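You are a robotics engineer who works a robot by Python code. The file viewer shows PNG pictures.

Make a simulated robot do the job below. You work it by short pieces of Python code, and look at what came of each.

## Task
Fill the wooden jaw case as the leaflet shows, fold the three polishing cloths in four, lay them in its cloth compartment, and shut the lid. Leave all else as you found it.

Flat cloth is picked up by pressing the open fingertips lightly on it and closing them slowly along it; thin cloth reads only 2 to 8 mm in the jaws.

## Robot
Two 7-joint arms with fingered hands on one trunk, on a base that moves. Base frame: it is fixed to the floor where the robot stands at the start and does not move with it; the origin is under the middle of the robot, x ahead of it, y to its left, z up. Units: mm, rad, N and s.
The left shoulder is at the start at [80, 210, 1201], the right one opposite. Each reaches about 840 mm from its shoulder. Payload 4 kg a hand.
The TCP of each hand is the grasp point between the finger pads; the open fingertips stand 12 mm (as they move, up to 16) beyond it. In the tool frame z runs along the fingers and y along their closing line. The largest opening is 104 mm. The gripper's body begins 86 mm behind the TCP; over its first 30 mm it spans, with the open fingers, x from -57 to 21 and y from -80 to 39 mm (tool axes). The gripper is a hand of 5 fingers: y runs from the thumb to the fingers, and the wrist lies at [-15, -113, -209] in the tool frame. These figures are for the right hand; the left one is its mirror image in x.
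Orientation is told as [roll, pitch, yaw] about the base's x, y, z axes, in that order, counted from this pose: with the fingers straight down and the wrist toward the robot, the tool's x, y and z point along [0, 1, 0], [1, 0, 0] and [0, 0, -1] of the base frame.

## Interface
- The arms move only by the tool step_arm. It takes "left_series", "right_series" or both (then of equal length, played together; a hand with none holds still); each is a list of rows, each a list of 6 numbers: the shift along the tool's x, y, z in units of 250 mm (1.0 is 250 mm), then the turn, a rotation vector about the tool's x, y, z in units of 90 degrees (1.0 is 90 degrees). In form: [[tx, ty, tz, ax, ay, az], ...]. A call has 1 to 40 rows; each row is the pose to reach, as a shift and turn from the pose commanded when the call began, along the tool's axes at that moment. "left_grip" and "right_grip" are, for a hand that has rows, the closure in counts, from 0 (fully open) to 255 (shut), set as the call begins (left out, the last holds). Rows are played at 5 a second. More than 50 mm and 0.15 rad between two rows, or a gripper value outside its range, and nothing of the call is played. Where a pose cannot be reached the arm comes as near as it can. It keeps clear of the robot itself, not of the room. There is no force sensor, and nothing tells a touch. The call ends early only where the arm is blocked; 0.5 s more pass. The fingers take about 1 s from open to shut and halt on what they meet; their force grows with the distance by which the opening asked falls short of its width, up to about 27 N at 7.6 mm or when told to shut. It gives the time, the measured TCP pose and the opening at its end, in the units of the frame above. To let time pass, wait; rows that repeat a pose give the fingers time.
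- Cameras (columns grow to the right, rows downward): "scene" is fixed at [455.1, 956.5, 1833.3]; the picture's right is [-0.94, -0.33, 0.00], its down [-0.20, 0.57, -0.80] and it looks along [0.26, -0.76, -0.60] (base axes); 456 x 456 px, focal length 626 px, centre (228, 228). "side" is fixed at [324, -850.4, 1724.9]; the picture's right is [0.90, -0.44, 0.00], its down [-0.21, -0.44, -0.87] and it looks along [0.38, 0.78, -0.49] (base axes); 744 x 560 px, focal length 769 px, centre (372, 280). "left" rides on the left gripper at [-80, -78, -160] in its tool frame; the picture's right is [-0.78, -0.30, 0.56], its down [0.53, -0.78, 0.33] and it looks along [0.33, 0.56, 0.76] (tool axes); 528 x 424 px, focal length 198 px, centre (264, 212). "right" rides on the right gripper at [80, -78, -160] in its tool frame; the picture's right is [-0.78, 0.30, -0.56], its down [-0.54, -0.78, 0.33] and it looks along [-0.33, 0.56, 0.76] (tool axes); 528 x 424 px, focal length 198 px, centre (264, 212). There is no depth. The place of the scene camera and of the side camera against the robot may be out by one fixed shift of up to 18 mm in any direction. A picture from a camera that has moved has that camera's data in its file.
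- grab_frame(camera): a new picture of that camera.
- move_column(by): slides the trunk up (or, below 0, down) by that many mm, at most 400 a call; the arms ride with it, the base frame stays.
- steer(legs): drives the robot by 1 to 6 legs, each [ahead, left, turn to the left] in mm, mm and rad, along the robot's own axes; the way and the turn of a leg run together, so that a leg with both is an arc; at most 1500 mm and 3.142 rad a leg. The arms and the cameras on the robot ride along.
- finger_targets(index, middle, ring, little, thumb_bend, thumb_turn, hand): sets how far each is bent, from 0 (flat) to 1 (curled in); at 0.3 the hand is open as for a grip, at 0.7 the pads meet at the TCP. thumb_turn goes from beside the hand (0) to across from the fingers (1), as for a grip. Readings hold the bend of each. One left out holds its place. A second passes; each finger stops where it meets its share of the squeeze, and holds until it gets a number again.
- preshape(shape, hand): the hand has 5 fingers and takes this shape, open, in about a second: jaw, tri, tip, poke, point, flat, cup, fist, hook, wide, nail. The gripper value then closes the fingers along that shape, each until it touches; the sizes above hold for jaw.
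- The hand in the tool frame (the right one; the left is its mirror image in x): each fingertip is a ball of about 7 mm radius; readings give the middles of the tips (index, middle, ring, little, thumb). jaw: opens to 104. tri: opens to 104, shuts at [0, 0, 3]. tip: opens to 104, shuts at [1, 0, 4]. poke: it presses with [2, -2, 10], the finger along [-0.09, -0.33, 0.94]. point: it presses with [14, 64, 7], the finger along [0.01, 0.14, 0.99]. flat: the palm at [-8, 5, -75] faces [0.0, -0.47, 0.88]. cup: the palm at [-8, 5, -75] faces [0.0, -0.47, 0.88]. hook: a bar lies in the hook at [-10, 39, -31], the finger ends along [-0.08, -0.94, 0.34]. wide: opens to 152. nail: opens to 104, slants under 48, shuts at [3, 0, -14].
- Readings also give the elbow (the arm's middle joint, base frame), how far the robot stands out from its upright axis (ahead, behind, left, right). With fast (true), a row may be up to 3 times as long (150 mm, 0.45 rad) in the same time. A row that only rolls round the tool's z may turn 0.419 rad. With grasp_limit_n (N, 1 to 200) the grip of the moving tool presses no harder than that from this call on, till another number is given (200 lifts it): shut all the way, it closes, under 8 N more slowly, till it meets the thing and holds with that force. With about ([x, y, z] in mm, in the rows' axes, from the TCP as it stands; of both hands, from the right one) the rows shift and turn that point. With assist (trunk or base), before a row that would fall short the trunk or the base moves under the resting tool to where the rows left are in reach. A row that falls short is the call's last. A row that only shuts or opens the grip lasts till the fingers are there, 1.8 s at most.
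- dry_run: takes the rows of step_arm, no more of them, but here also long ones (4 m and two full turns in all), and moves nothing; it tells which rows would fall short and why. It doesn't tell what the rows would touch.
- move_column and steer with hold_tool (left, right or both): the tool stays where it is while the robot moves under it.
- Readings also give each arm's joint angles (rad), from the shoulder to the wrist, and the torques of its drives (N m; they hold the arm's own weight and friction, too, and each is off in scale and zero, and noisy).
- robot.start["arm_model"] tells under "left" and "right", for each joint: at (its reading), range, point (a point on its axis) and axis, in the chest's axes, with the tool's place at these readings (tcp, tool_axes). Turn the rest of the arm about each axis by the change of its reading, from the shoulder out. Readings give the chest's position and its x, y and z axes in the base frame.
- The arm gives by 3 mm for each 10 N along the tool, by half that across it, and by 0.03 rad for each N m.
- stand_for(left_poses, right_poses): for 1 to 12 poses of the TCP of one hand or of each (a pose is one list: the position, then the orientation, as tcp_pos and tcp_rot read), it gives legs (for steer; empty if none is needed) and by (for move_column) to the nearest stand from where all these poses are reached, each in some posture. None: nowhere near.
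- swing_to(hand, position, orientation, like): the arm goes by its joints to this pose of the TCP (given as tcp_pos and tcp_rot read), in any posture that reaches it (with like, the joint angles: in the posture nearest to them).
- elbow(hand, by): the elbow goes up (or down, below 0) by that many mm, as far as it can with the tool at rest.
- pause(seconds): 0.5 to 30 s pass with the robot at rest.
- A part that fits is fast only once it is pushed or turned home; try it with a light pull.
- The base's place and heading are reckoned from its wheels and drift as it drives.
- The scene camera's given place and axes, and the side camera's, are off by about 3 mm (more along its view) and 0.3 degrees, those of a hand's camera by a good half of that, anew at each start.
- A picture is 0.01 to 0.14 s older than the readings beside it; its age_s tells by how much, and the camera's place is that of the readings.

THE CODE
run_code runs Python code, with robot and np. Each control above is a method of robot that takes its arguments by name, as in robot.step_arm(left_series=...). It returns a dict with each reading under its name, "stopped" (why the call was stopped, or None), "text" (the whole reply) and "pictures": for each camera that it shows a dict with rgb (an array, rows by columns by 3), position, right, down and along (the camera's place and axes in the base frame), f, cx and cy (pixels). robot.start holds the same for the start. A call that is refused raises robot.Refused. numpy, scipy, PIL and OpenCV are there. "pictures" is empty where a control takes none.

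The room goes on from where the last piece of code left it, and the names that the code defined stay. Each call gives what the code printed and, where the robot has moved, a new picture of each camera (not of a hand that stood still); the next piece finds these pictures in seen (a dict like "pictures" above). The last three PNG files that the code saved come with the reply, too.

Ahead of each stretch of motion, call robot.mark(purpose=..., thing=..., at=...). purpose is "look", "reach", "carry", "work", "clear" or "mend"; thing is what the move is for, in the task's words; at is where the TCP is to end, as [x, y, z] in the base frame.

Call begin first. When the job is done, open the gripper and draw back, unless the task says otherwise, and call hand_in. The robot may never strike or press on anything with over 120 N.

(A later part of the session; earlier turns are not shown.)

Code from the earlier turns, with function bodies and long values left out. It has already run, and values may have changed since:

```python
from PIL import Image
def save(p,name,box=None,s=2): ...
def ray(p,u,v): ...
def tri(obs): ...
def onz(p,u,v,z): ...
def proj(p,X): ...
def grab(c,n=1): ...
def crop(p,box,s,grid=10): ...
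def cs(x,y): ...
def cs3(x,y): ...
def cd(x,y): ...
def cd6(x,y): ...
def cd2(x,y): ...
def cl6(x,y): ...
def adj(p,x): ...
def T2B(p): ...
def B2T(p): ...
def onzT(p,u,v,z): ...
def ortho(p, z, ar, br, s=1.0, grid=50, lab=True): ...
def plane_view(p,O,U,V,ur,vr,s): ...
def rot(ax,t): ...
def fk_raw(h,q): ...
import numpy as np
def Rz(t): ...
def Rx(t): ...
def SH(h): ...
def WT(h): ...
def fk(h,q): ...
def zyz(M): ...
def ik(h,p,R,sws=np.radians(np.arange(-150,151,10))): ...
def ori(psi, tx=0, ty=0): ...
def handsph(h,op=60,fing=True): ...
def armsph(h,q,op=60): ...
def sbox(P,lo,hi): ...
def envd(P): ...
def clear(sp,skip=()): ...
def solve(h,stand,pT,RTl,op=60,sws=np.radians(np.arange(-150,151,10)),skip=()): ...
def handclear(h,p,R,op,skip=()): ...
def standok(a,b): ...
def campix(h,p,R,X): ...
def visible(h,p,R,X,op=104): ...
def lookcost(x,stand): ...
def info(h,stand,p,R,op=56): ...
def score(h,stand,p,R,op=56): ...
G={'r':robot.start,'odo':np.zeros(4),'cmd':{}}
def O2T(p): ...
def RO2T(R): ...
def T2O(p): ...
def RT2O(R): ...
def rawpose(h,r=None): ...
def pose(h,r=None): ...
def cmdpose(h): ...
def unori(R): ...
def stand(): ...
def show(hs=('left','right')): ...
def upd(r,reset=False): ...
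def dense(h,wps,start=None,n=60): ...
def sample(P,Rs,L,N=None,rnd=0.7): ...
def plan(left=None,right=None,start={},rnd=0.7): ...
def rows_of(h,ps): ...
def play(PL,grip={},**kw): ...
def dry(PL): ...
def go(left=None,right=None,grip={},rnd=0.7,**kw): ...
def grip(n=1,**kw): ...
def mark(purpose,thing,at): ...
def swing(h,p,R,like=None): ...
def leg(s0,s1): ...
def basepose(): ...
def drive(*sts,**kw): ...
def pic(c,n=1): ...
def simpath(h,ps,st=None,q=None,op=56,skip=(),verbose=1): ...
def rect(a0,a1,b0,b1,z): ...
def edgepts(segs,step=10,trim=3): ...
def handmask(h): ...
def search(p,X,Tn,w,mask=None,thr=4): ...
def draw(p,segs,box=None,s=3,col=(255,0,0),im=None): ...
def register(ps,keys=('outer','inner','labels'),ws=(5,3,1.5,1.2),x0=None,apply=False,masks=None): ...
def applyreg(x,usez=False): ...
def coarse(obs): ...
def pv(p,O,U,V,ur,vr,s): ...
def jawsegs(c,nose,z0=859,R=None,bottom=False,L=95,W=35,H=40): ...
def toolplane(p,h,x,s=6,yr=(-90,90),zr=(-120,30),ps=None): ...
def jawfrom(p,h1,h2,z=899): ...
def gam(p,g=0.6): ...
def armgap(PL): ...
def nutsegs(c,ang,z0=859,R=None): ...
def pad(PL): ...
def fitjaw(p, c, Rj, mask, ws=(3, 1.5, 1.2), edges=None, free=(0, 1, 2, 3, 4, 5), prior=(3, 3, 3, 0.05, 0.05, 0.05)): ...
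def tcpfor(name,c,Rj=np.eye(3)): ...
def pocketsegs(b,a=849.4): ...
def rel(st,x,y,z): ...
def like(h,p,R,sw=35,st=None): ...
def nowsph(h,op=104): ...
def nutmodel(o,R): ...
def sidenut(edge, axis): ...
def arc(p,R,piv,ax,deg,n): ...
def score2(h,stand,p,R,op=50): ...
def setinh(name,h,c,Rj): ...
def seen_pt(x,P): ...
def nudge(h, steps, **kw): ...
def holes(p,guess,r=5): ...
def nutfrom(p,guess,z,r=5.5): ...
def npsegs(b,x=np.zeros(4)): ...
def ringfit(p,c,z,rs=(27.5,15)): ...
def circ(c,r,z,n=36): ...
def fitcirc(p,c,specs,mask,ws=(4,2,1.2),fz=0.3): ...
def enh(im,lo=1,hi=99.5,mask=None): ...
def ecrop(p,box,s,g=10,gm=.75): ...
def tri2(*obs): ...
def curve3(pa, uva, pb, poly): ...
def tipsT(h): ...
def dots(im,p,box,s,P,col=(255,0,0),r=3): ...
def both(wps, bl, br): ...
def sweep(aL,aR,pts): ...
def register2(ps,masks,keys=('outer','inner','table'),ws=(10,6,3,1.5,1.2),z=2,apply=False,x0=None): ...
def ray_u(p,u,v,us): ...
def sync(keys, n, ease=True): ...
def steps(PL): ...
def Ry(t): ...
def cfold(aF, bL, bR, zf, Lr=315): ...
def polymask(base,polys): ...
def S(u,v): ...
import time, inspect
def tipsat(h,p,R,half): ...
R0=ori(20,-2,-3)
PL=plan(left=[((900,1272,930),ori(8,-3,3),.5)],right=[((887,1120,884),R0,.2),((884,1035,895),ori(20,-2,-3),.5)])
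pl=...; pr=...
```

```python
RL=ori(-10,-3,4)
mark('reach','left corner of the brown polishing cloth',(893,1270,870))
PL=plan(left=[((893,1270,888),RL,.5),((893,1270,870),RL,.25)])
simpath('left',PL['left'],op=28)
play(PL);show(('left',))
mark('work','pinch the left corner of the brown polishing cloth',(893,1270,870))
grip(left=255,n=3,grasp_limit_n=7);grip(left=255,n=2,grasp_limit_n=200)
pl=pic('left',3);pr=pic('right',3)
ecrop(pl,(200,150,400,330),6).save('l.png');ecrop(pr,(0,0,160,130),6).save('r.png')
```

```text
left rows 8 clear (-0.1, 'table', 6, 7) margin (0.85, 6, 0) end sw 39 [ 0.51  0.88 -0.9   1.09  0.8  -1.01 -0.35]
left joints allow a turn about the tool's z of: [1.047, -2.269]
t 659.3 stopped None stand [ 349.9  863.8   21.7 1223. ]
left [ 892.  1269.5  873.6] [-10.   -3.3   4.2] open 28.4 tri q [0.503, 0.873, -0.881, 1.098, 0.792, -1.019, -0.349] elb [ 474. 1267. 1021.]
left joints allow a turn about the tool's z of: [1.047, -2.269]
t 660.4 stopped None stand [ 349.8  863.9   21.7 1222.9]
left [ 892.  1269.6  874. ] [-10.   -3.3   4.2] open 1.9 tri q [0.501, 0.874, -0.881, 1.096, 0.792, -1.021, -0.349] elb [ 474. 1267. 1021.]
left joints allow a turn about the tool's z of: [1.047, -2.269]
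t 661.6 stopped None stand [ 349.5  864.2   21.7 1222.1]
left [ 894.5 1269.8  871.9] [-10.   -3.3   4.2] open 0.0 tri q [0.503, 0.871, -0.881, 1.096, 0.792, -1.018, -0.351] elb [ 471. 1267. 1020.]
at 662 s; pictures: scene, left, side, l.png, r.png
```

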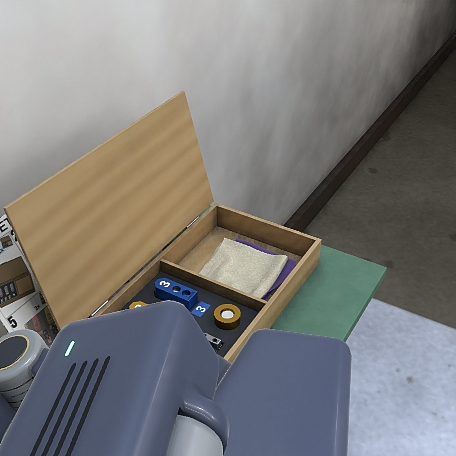

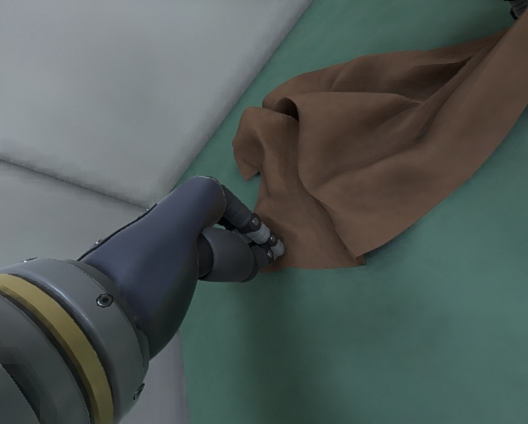

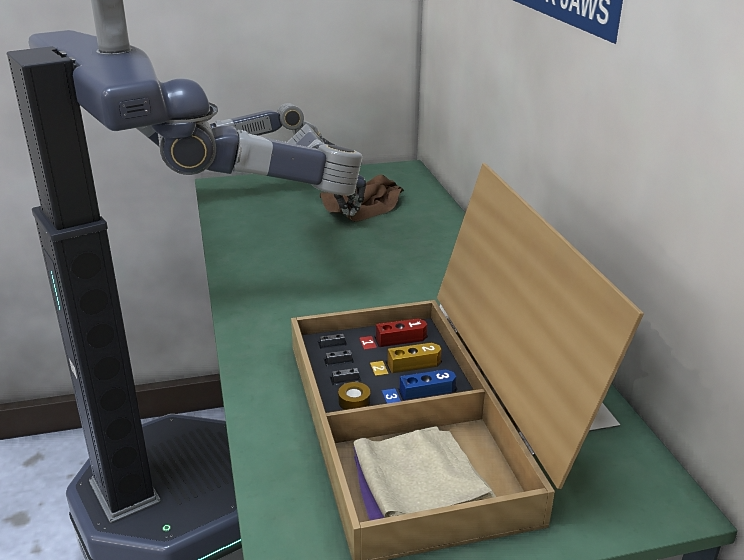

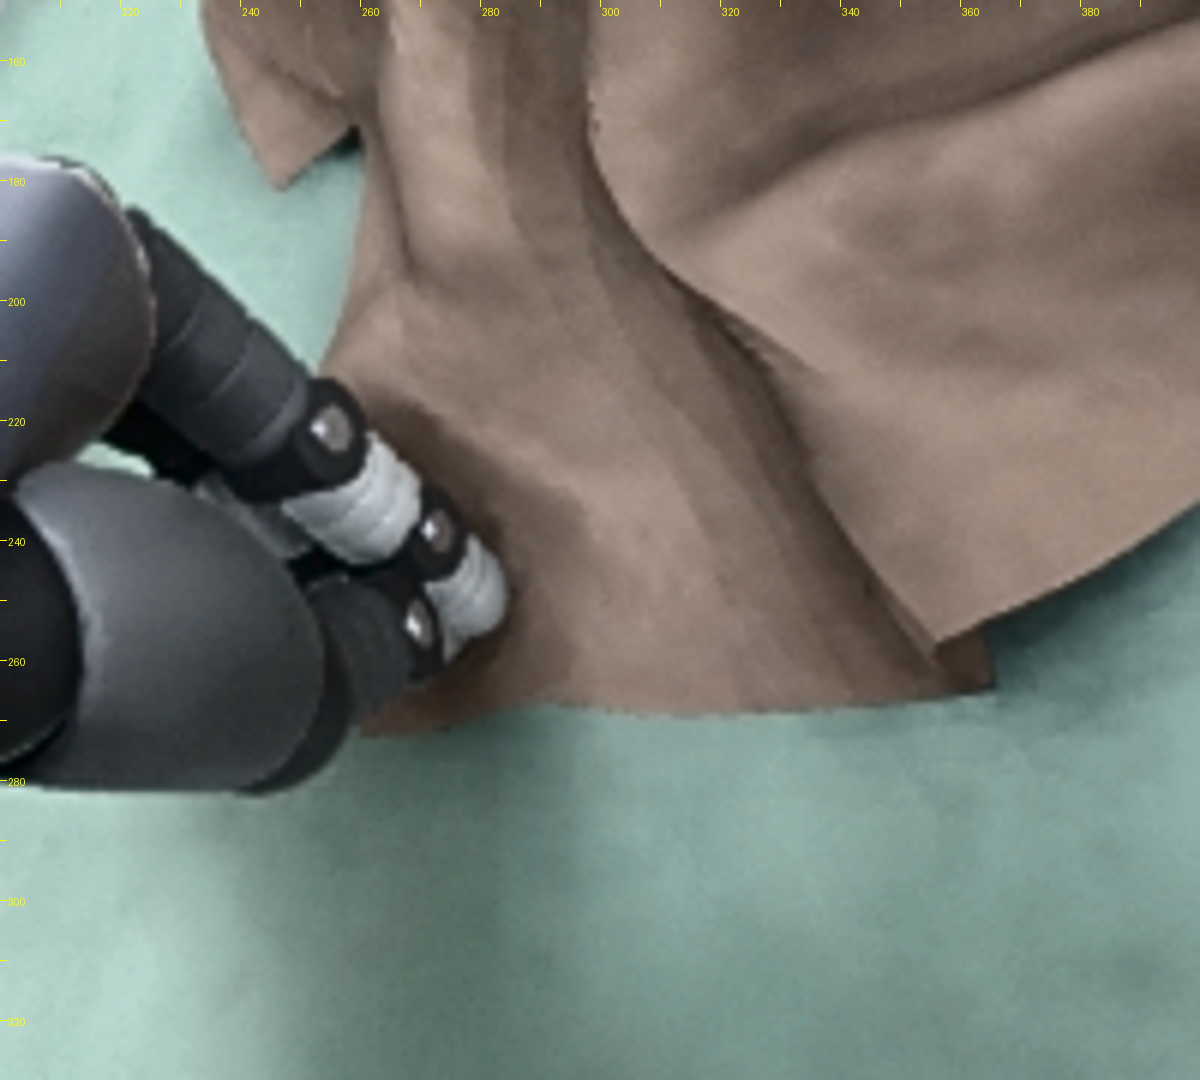

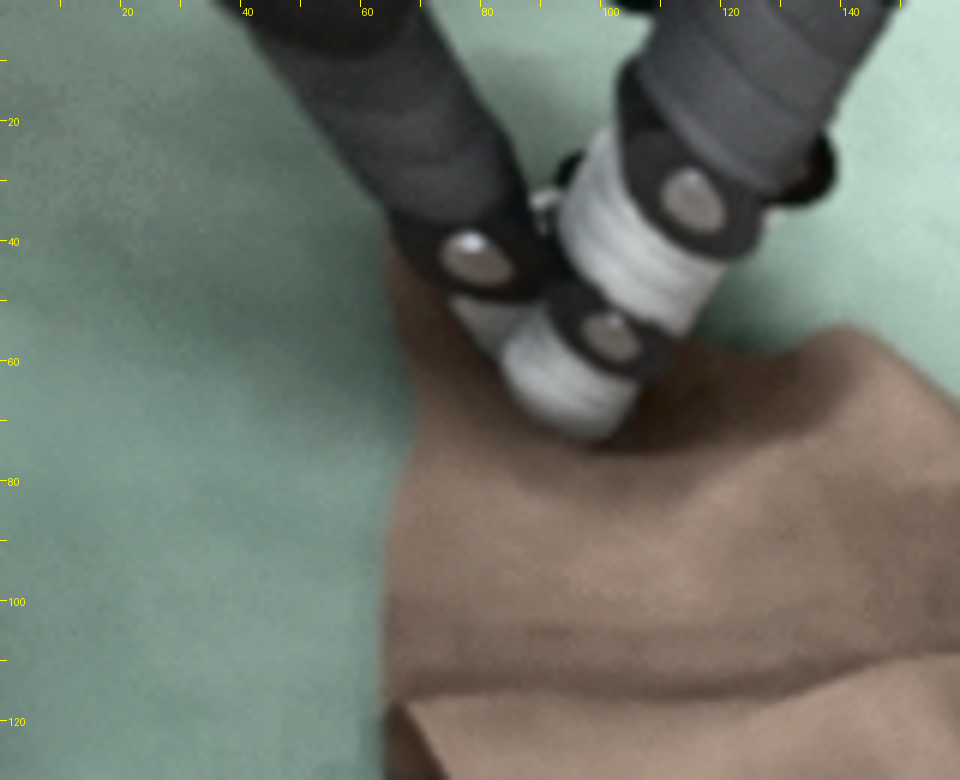

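```python
print(np.round(G['r']['left_fingertips'],1).tolist(),G['r']['left_bend']);print(np.round(G['r']['right_fingertips'],1).tolist(),G['r']['right_bend'])
PL=plan(left=[((893,1270,886),RL,.25)]);play(PL);show(('left',))
pl=pic('left',3);pr=pic('right',3)
ecrop(pl,(200,150,400,330),6).save('l.png');ecrop(pr,(0,0,160,130),6).save('r.png')
```

```text
[[-7.9, -2.7, 1.4], [9.3, 0.2, 4.1], [25.2, -6.8, -59.9], [36.0, -8.0, -66.0], [0.9, -2.7, 2.6]] [0.71, 0.72, 0.98, 0.99, 0.7, 1.0]
[[9.3, 2.1, 4.4], [-8.5, 2.0, 5.1], [-25.8, -5.8, -65.4], [-37.1, -4.5, -71.1], [-1.3, -9.0, 4.0]] [0.7, 0.71, 1.0, 1.0, 0.7, 1.0]
left joints allow a turn about the tool's z of: [1.047, -2.269]
t 662.9 stopped None stand [ 350.7  864.6   21.7 1220.7]
left [ 892.8 1269.4  886. ] [-10.   -3.1   4.1] open 0.0 tri q [0.508, 0.888, -0.873, 1.122, 0.794, -1.054, -0.335] elb [ 471. 1270. 1021.]
at 664 s; pictures: scene, left, side, l.png, r.png
```

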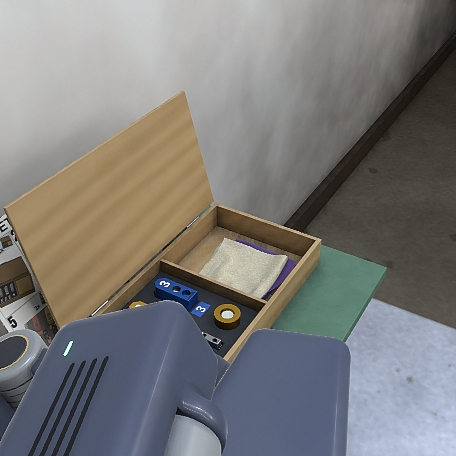

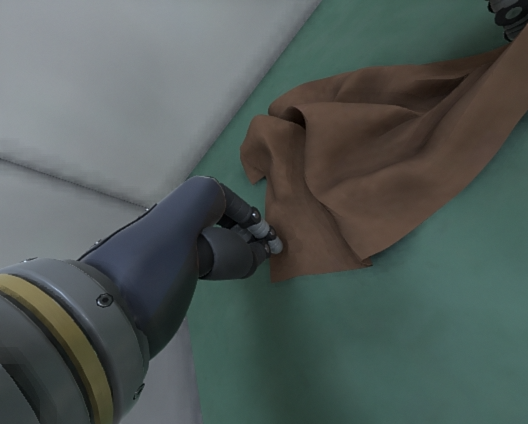

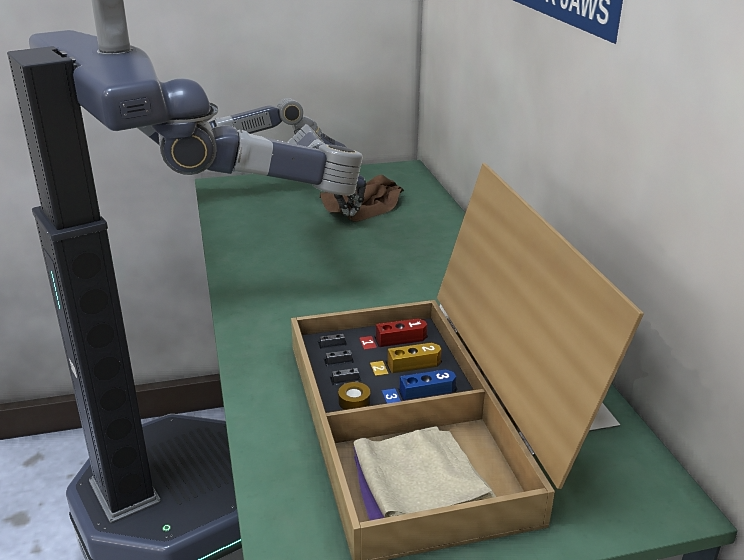

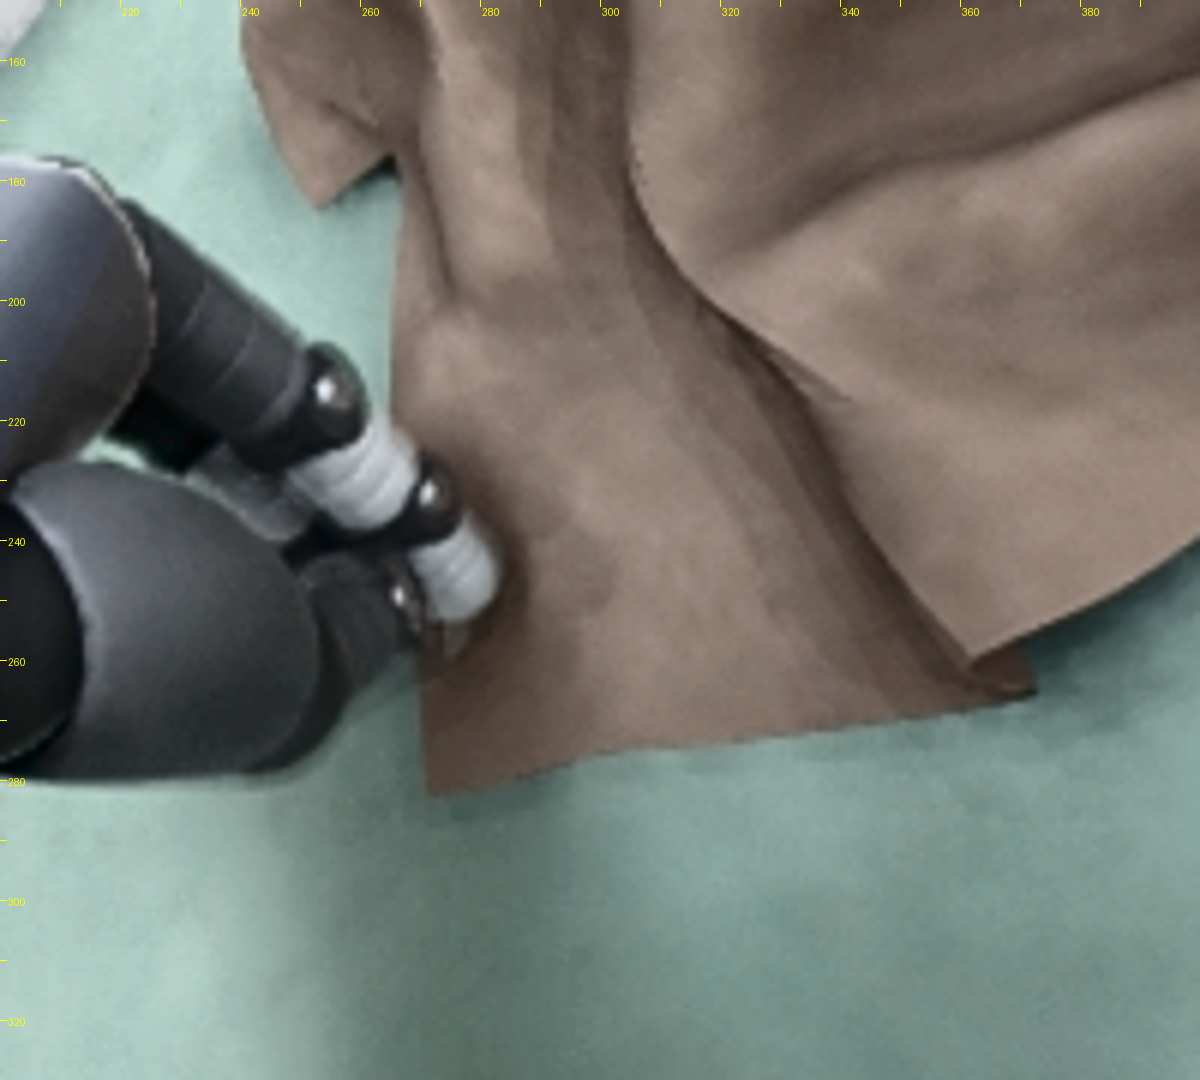

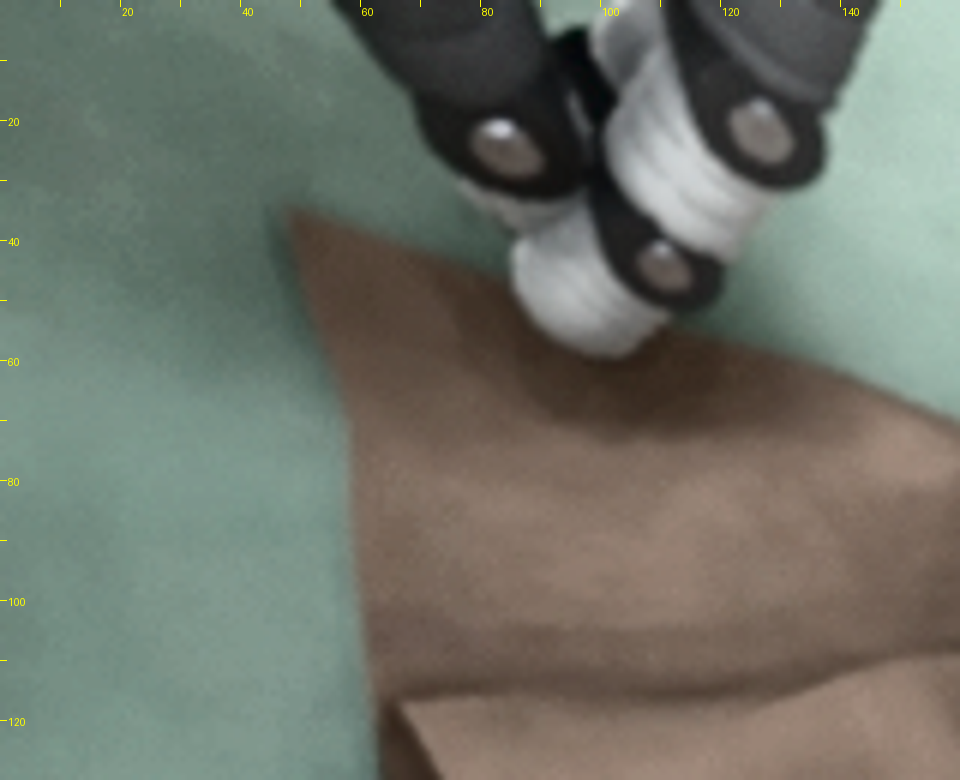

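```python
print(G.keys())
tri2((pl,271.3,283),(pr,48,35))
for u,v in [(271.3,283),(300,275),(340,271),(373,265),(270,260),(265.5,215),(267,182)]: print(u,v,onzT(pl,u,v,861).round(1))
import linecache
ks=[k for k in linecache.cache if k.startswith('<') or 'piece' in k or 'code' in k]
print(len(ks),ks[:5],ks[-5:])
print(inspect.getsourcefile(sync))
```

```text
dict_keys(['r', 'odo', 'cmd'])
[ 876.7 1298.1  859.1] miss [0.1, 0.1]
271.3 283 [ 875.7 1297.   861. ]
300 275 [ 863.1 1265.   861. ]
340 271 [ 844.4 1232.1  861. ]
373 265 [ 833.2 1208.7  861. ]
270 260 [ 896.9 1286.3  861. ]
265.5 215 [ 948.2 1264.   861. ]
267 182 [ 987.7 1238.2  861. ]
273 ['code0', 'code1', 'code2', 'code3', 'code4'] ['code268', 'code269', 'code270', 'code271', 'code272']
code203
at 664 s; pictures: none, as the robot has not moved
```

```python
RL=ori(-15,0,3)
mark('mend','pinch the left corner of the brown polishing cloth again',(900,1267,870))
PL=plan(left=[((900,1267,884),RL,.08),((900,1267,870),RL,.2)]);print(len(PL['left']),[p[2].round(0) for p,R in PL['left']])
play(PL,{'left':145});show(('left',));print(tipsT('left').round(1))
pl=pic('left',2);ecrop(pl,(200,150,400,330),5).save('l0.png')
grip(left=255,n=4,grasp_limit_n=6);print(G['r']['left_fingertips'])
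grip(left=255,n=2,grasp_limit_n=200);print(G['r']['left_fingertips'])
pl=pic('left',3);pr=pic('right',3)
ecrop(pl,(200,150,400,330),5).save('l.png');ecrop(pr,(0,0,160,130),6).save('r.png')
```

```text
13 [np.float64(886.0), np.float64(886.0), np.float64(886.0), np.float64(885.0), np.float64(885.0), np.float64(885.0), np.float64(885.0), np.float64(885.0), np.float64(884.0), np.float64(884.0), np.float64(880.0), np.float64(873.0), np.float64(870.0)]
left joints allow a turn about the tool's z of: [0.698, -2.094]
t 667.3 stopped None stand [ 350.2  863.5   21.7 1221.7]
left [ 899.6 1266.1  873. ] [-14.9  -0.5   2.9] open 43.1 tri q [0.456, 0.948, -0.883, 0.981, 0.911, -1.052, -0.461] elb [ 490. 1272. 1035.]
[[ 925.8 1249.6  868.5]
 [ 929.4 1266.9  869.6]
 [ 898.9 1289.7  929.4]
 [ 900.  1300.8  936.7]
 [ 869.7 1274.   869.3]]
left joints allow a turn about the tool's z of: [0.698, -2.094]
t 668.7 stopped None stand [ 350.1  863.5   21.7 1222. ]
left [ 900.6 1266.7  873.1] [-14.9  -0.5   2.9] open 8.6 tri q [0.454, 0.949, -0.883, 0.979, 0.911, -1.054, -0.459] elb [ 492. 1273. 1037.]
[[-8.3, 12.4, 3.4], [8.0, 6.6, 3.8], [25.4, -6.3, -55.3], [36.8, -8.1, -62.0], [0.2, -14.6, 3.3]]
left joints allow a turn about the tool's z of: [0.698, -2.094]
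t 669.9 stopped None stand [ 350.6  864.1   21.7 1220.8]
left [ 899.8 1266.8  873.4] [-14.9  -0.5   3. ] open 0.0 tri q [0.456, 0.949, -0.883, 0.981, 0.909, -1.052, -0.459] elb [ 492. 1273. 1037.]
[[-8.5, 4.6, 3.8], [8.1, 2.0, 4.9], [25.5, -7.2, -60.0], [36.1, -7.7, -66.7], [0.8, -9.5, 3.4]]
at 672 s; pictures: scene, left, side, l0.png, l.png, r.png
```

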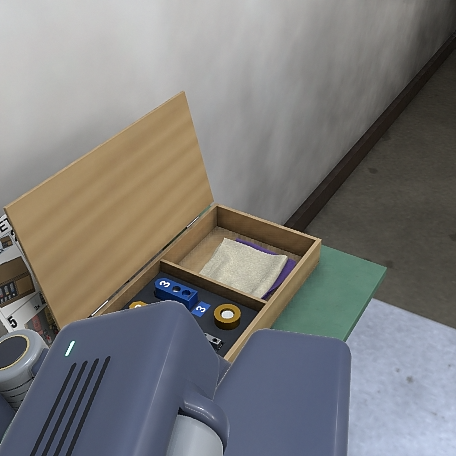

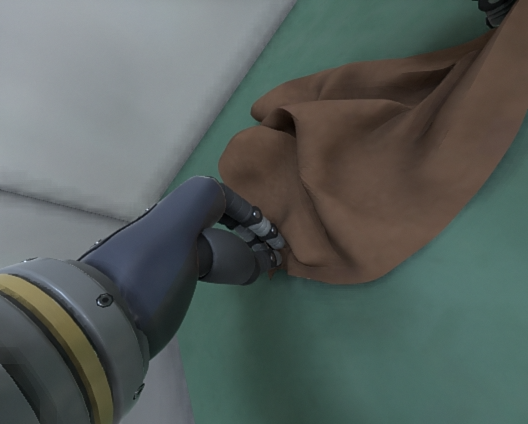

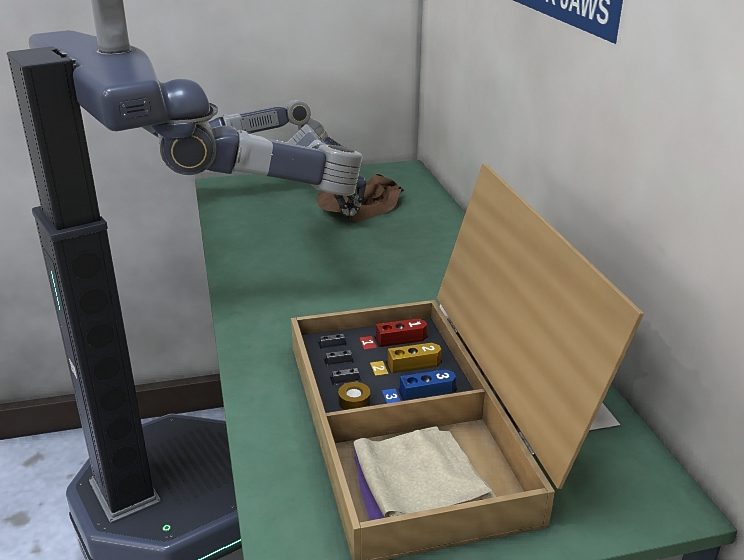

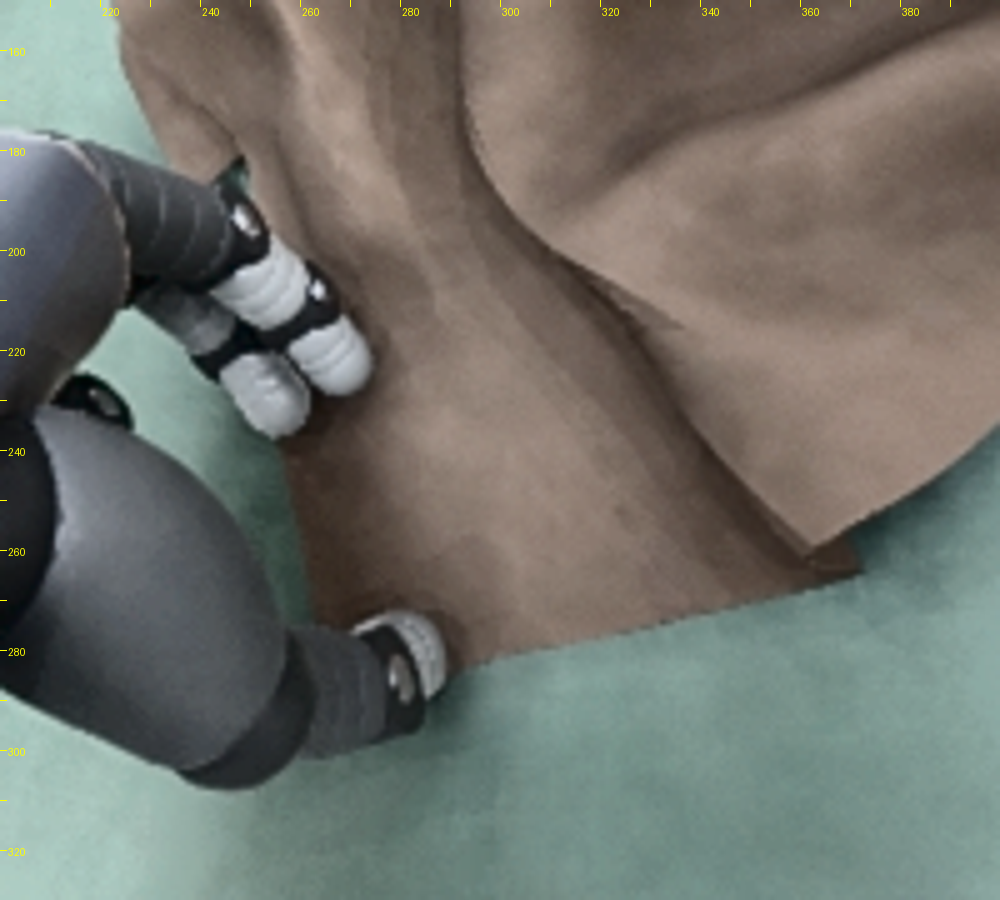

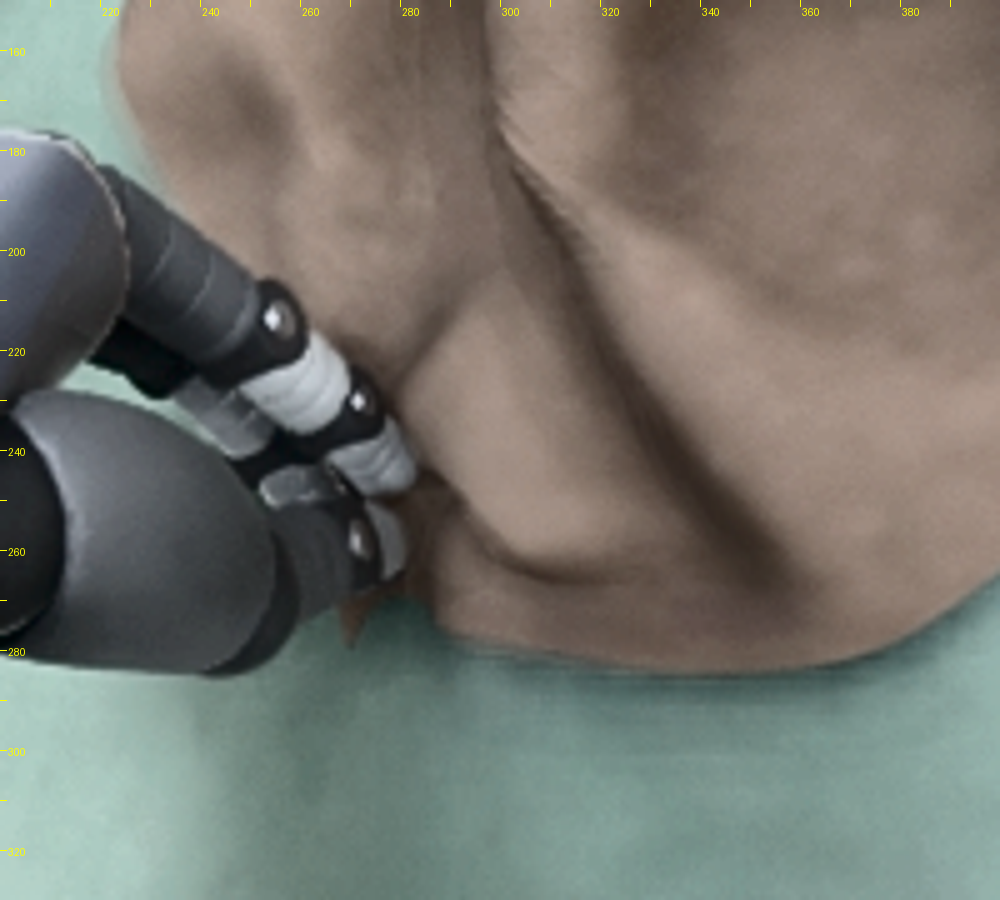

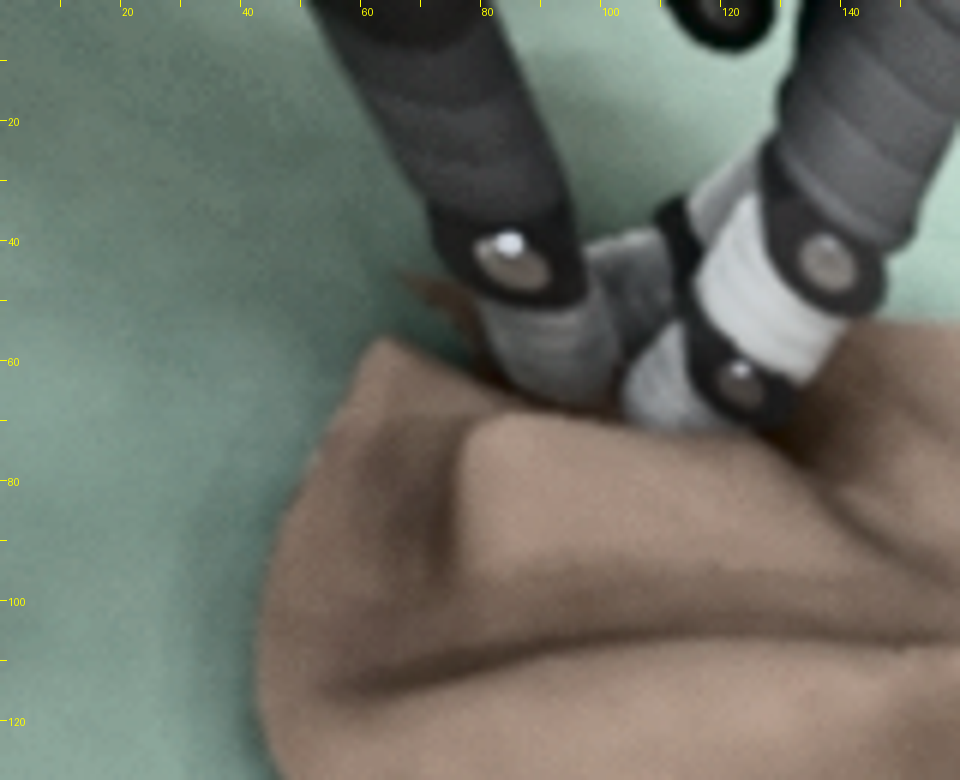

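```python
p,R=cmdpose('left')
mark('work','lift the brown polishing cloth by two corners',(900,1267,900))
play({'left':[(p+[0,0,d],R) for d in (2,5,10,18,28)]});show(('left',));print(G['r']['left_fingertips'])
pl=pic('left',3);pr=pic('right',3)
ecrop(pl,(200,150,400,330),5).save('l.png');ecrop(pr,(0,0,160,130),6).save('r.png')
```

```text
left joints allow a turn about the tool's z of: [0.873, -2.269]
t 672.9 stopped None stand [ 352.1  864.6   21.7 1221. ]
left [ 899.6 1267.   899.6] [-15.1  -0.3   3. ] open 0.0 tri q [0.459, 0.983, -0.871, 1.021, 0.908, -1.115, -0.426] elb [ 496. 1277. 1045.]
[[-10.4, 3.1, 4.3], [8.1, 2.0, 4.9], [24.9, -3.7, -65.3], [37.5, -6.7, -71.7], [0.7, -5.3, 2.8]]
at 673 s; pictures: scene, left, side, l.png, r.png
```

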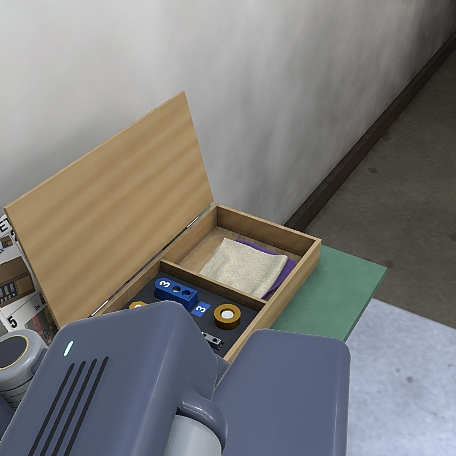

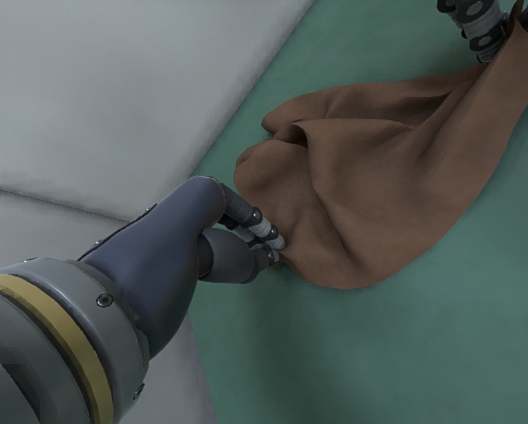

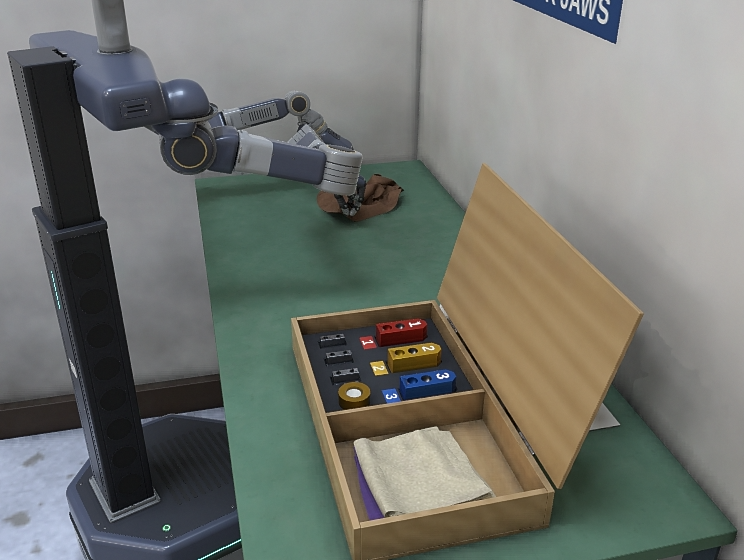

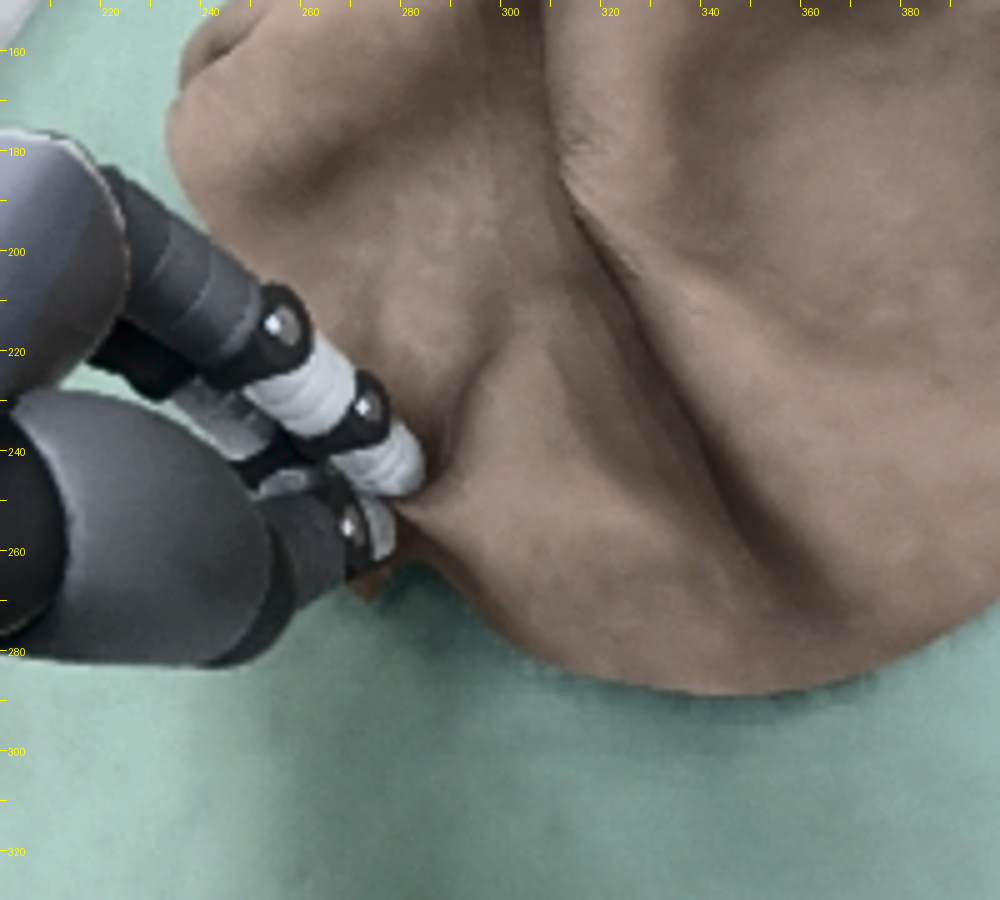

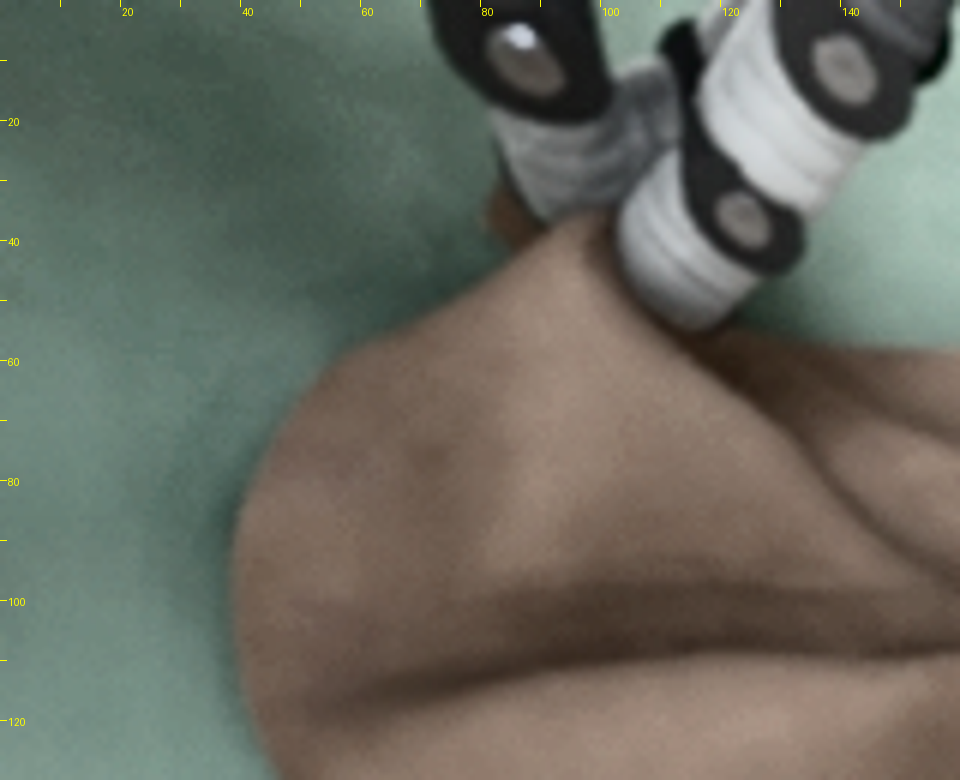

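```python
def RF(x,y,z,o=(351,864.5),th=21.7):
    c,s=np.cos(np.radians(th)),np.sin(np.radians(th));return np.array([o[0]+c*x-s*y,o[1]+s*x+c*y,z])
cl=cmdpose('left');cr=cmdpose('right')
KL=[cl,(RF(672,155,1000),ori(-8,-6,2)),(RF(695,135,1115),ori(0,-16,0)),(RF(720,122,1225),ori(5,-26,0))]
KR=[cr,(RF(610,-85,1000),ori(27,-8,-2)),(RF(675,-124,1115),ori(34,-17,0)),(RF(720,-142,1225),ori(38,-26,0))]
PL=sync({'left':KL,'right':KR},18);steps(PL);print(armgap(PL));print([round(float(np.linalg.norm(a[0]-b[0]))) for a,b in zip(PL['left'],PL['right'])])
q={h:simpath(h,PL[h],op=5) for h in PL}
KL2=[KL[-1],(RF(715,124,1165),ori(5,-24,0)),(RF(650,124,1085),ori(3,-19,0)),(RF(560,124,990),ori(0,-12,0)),(RF(470,124,905),ori(-5,-5,0)),(RF(440,124,882),ori(-6,-3,0))]
KR2=[KR[-1],(RF(715,-144,1165),ori(38,-24,0)),(RF(650,-144,1085),ori(40,-19,0)),(RF(560,-144,990),ori(43,-12,0)),(RF(470,-144,905),ori(48,-5,0)),(RF(440,-144,882),ori(49,-3,0))]
PL2=sync({'left':KL2,'right':KR2},22);steps(PL2);print(armgap(PL2))
for h in PL2: simpath(h,PL2[h],q=q[h],op=5)
dry(PL)
```

```text
left max mm 25.1 max rad 0.047
right max mm 29.2 max rad 0.042
[65, 69, 73, 78, 83, 89, 95, 102, 110, 116, 123, 128, 131, 133, 135, 137, 138, 139]
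[234, 236, 238, 240, 243, 246, 249, 252, 255, 257, 259, 261, 262, 263, 263, 264, 264, 264]
left rows 18 clear (37.2, 'table', 0, 0) margin (0.74, 2, 17) end sw 42 [ 0.34  1.43 -0.7   1.16  0.74 -1.18  0.2 ]
right rows 18 clear (34.9, 'table', 0, 0) margin (0.37, 2, 17) end sw 87 [ 0.6   1.79 -1.36  1.17  1.3  -0.81  0.43]
left max mm 329.5 max rad 0.562
right max mm 376.2 max rad 0.528
[139, 140, 140, 141, 141, 142, 143, 144, 145, 146, 147, 148, 150, 152, 154, 156, 157, 157, 156, 156, 156, 156]
left rows 22 clear (12.5, 'table', 3, 21) margin (0.56, 4, 21) end sw 24 [ 1.19  0.37 -1.46  2.    0.43 -1.31 -0.04]
right rows 22 clear (12.5, 'table', 3, 21) margin (0.38, 2, 0) end sw 87 [ 1.09  1.27 -1.97  2.    0.64 -0.79  0.79]
['every row is in reach']
at 673 s; pictures: scene, side
```

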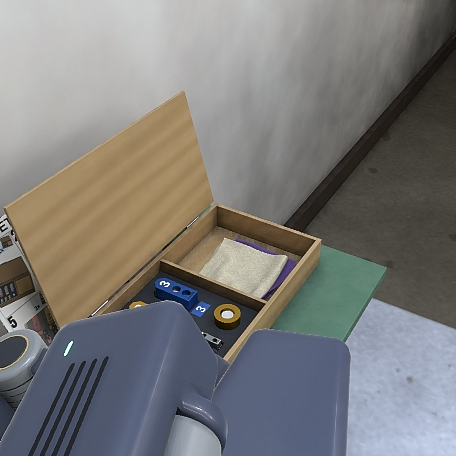

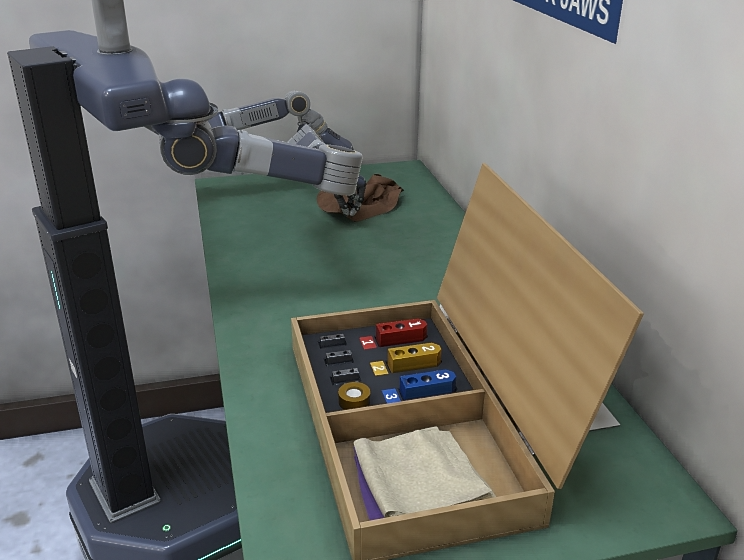

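```python
KR=[cr,(RF(610,-82,1000),ori(27,-8,-2)),(RF(675,-118,1115),ori(34,-17,0)),(RF(720,-135,1225),ori(38,-26,0))]
PL=sync({'left':KL,'right':KR},20);steps(PL)
mark('work','lift the brown polishing cloth by two corners so that it hangs open',tuple(KL[-1][0]))
play(PL);time.sleep(3)
pl=pic('left',3);pr=pic('right',3);ps=pic('side',3)
Image.fromarray(gam(pl,.7)['rgb']).resize((1056,848),Image.LANCZOS).save('l.png');Image.fromarray(gam(pr,.7)['rgb']).resize((1056,848),Image.LANCZOS).save('r.png')
ecrop(ps,(310,20,500,260),5).save('s.png')
```

```text
left max mm 22.6 max rad 0.042
right max mm 26.1 max rad 0.038
left joints allow a turn about the tool's z of: [1.222, -1.745] | right joints allow a turn about the tool's z of: [1.745, -1.222]
at 678 s; pictures: scene, right, left, side, l.png, r.png, s.png
```

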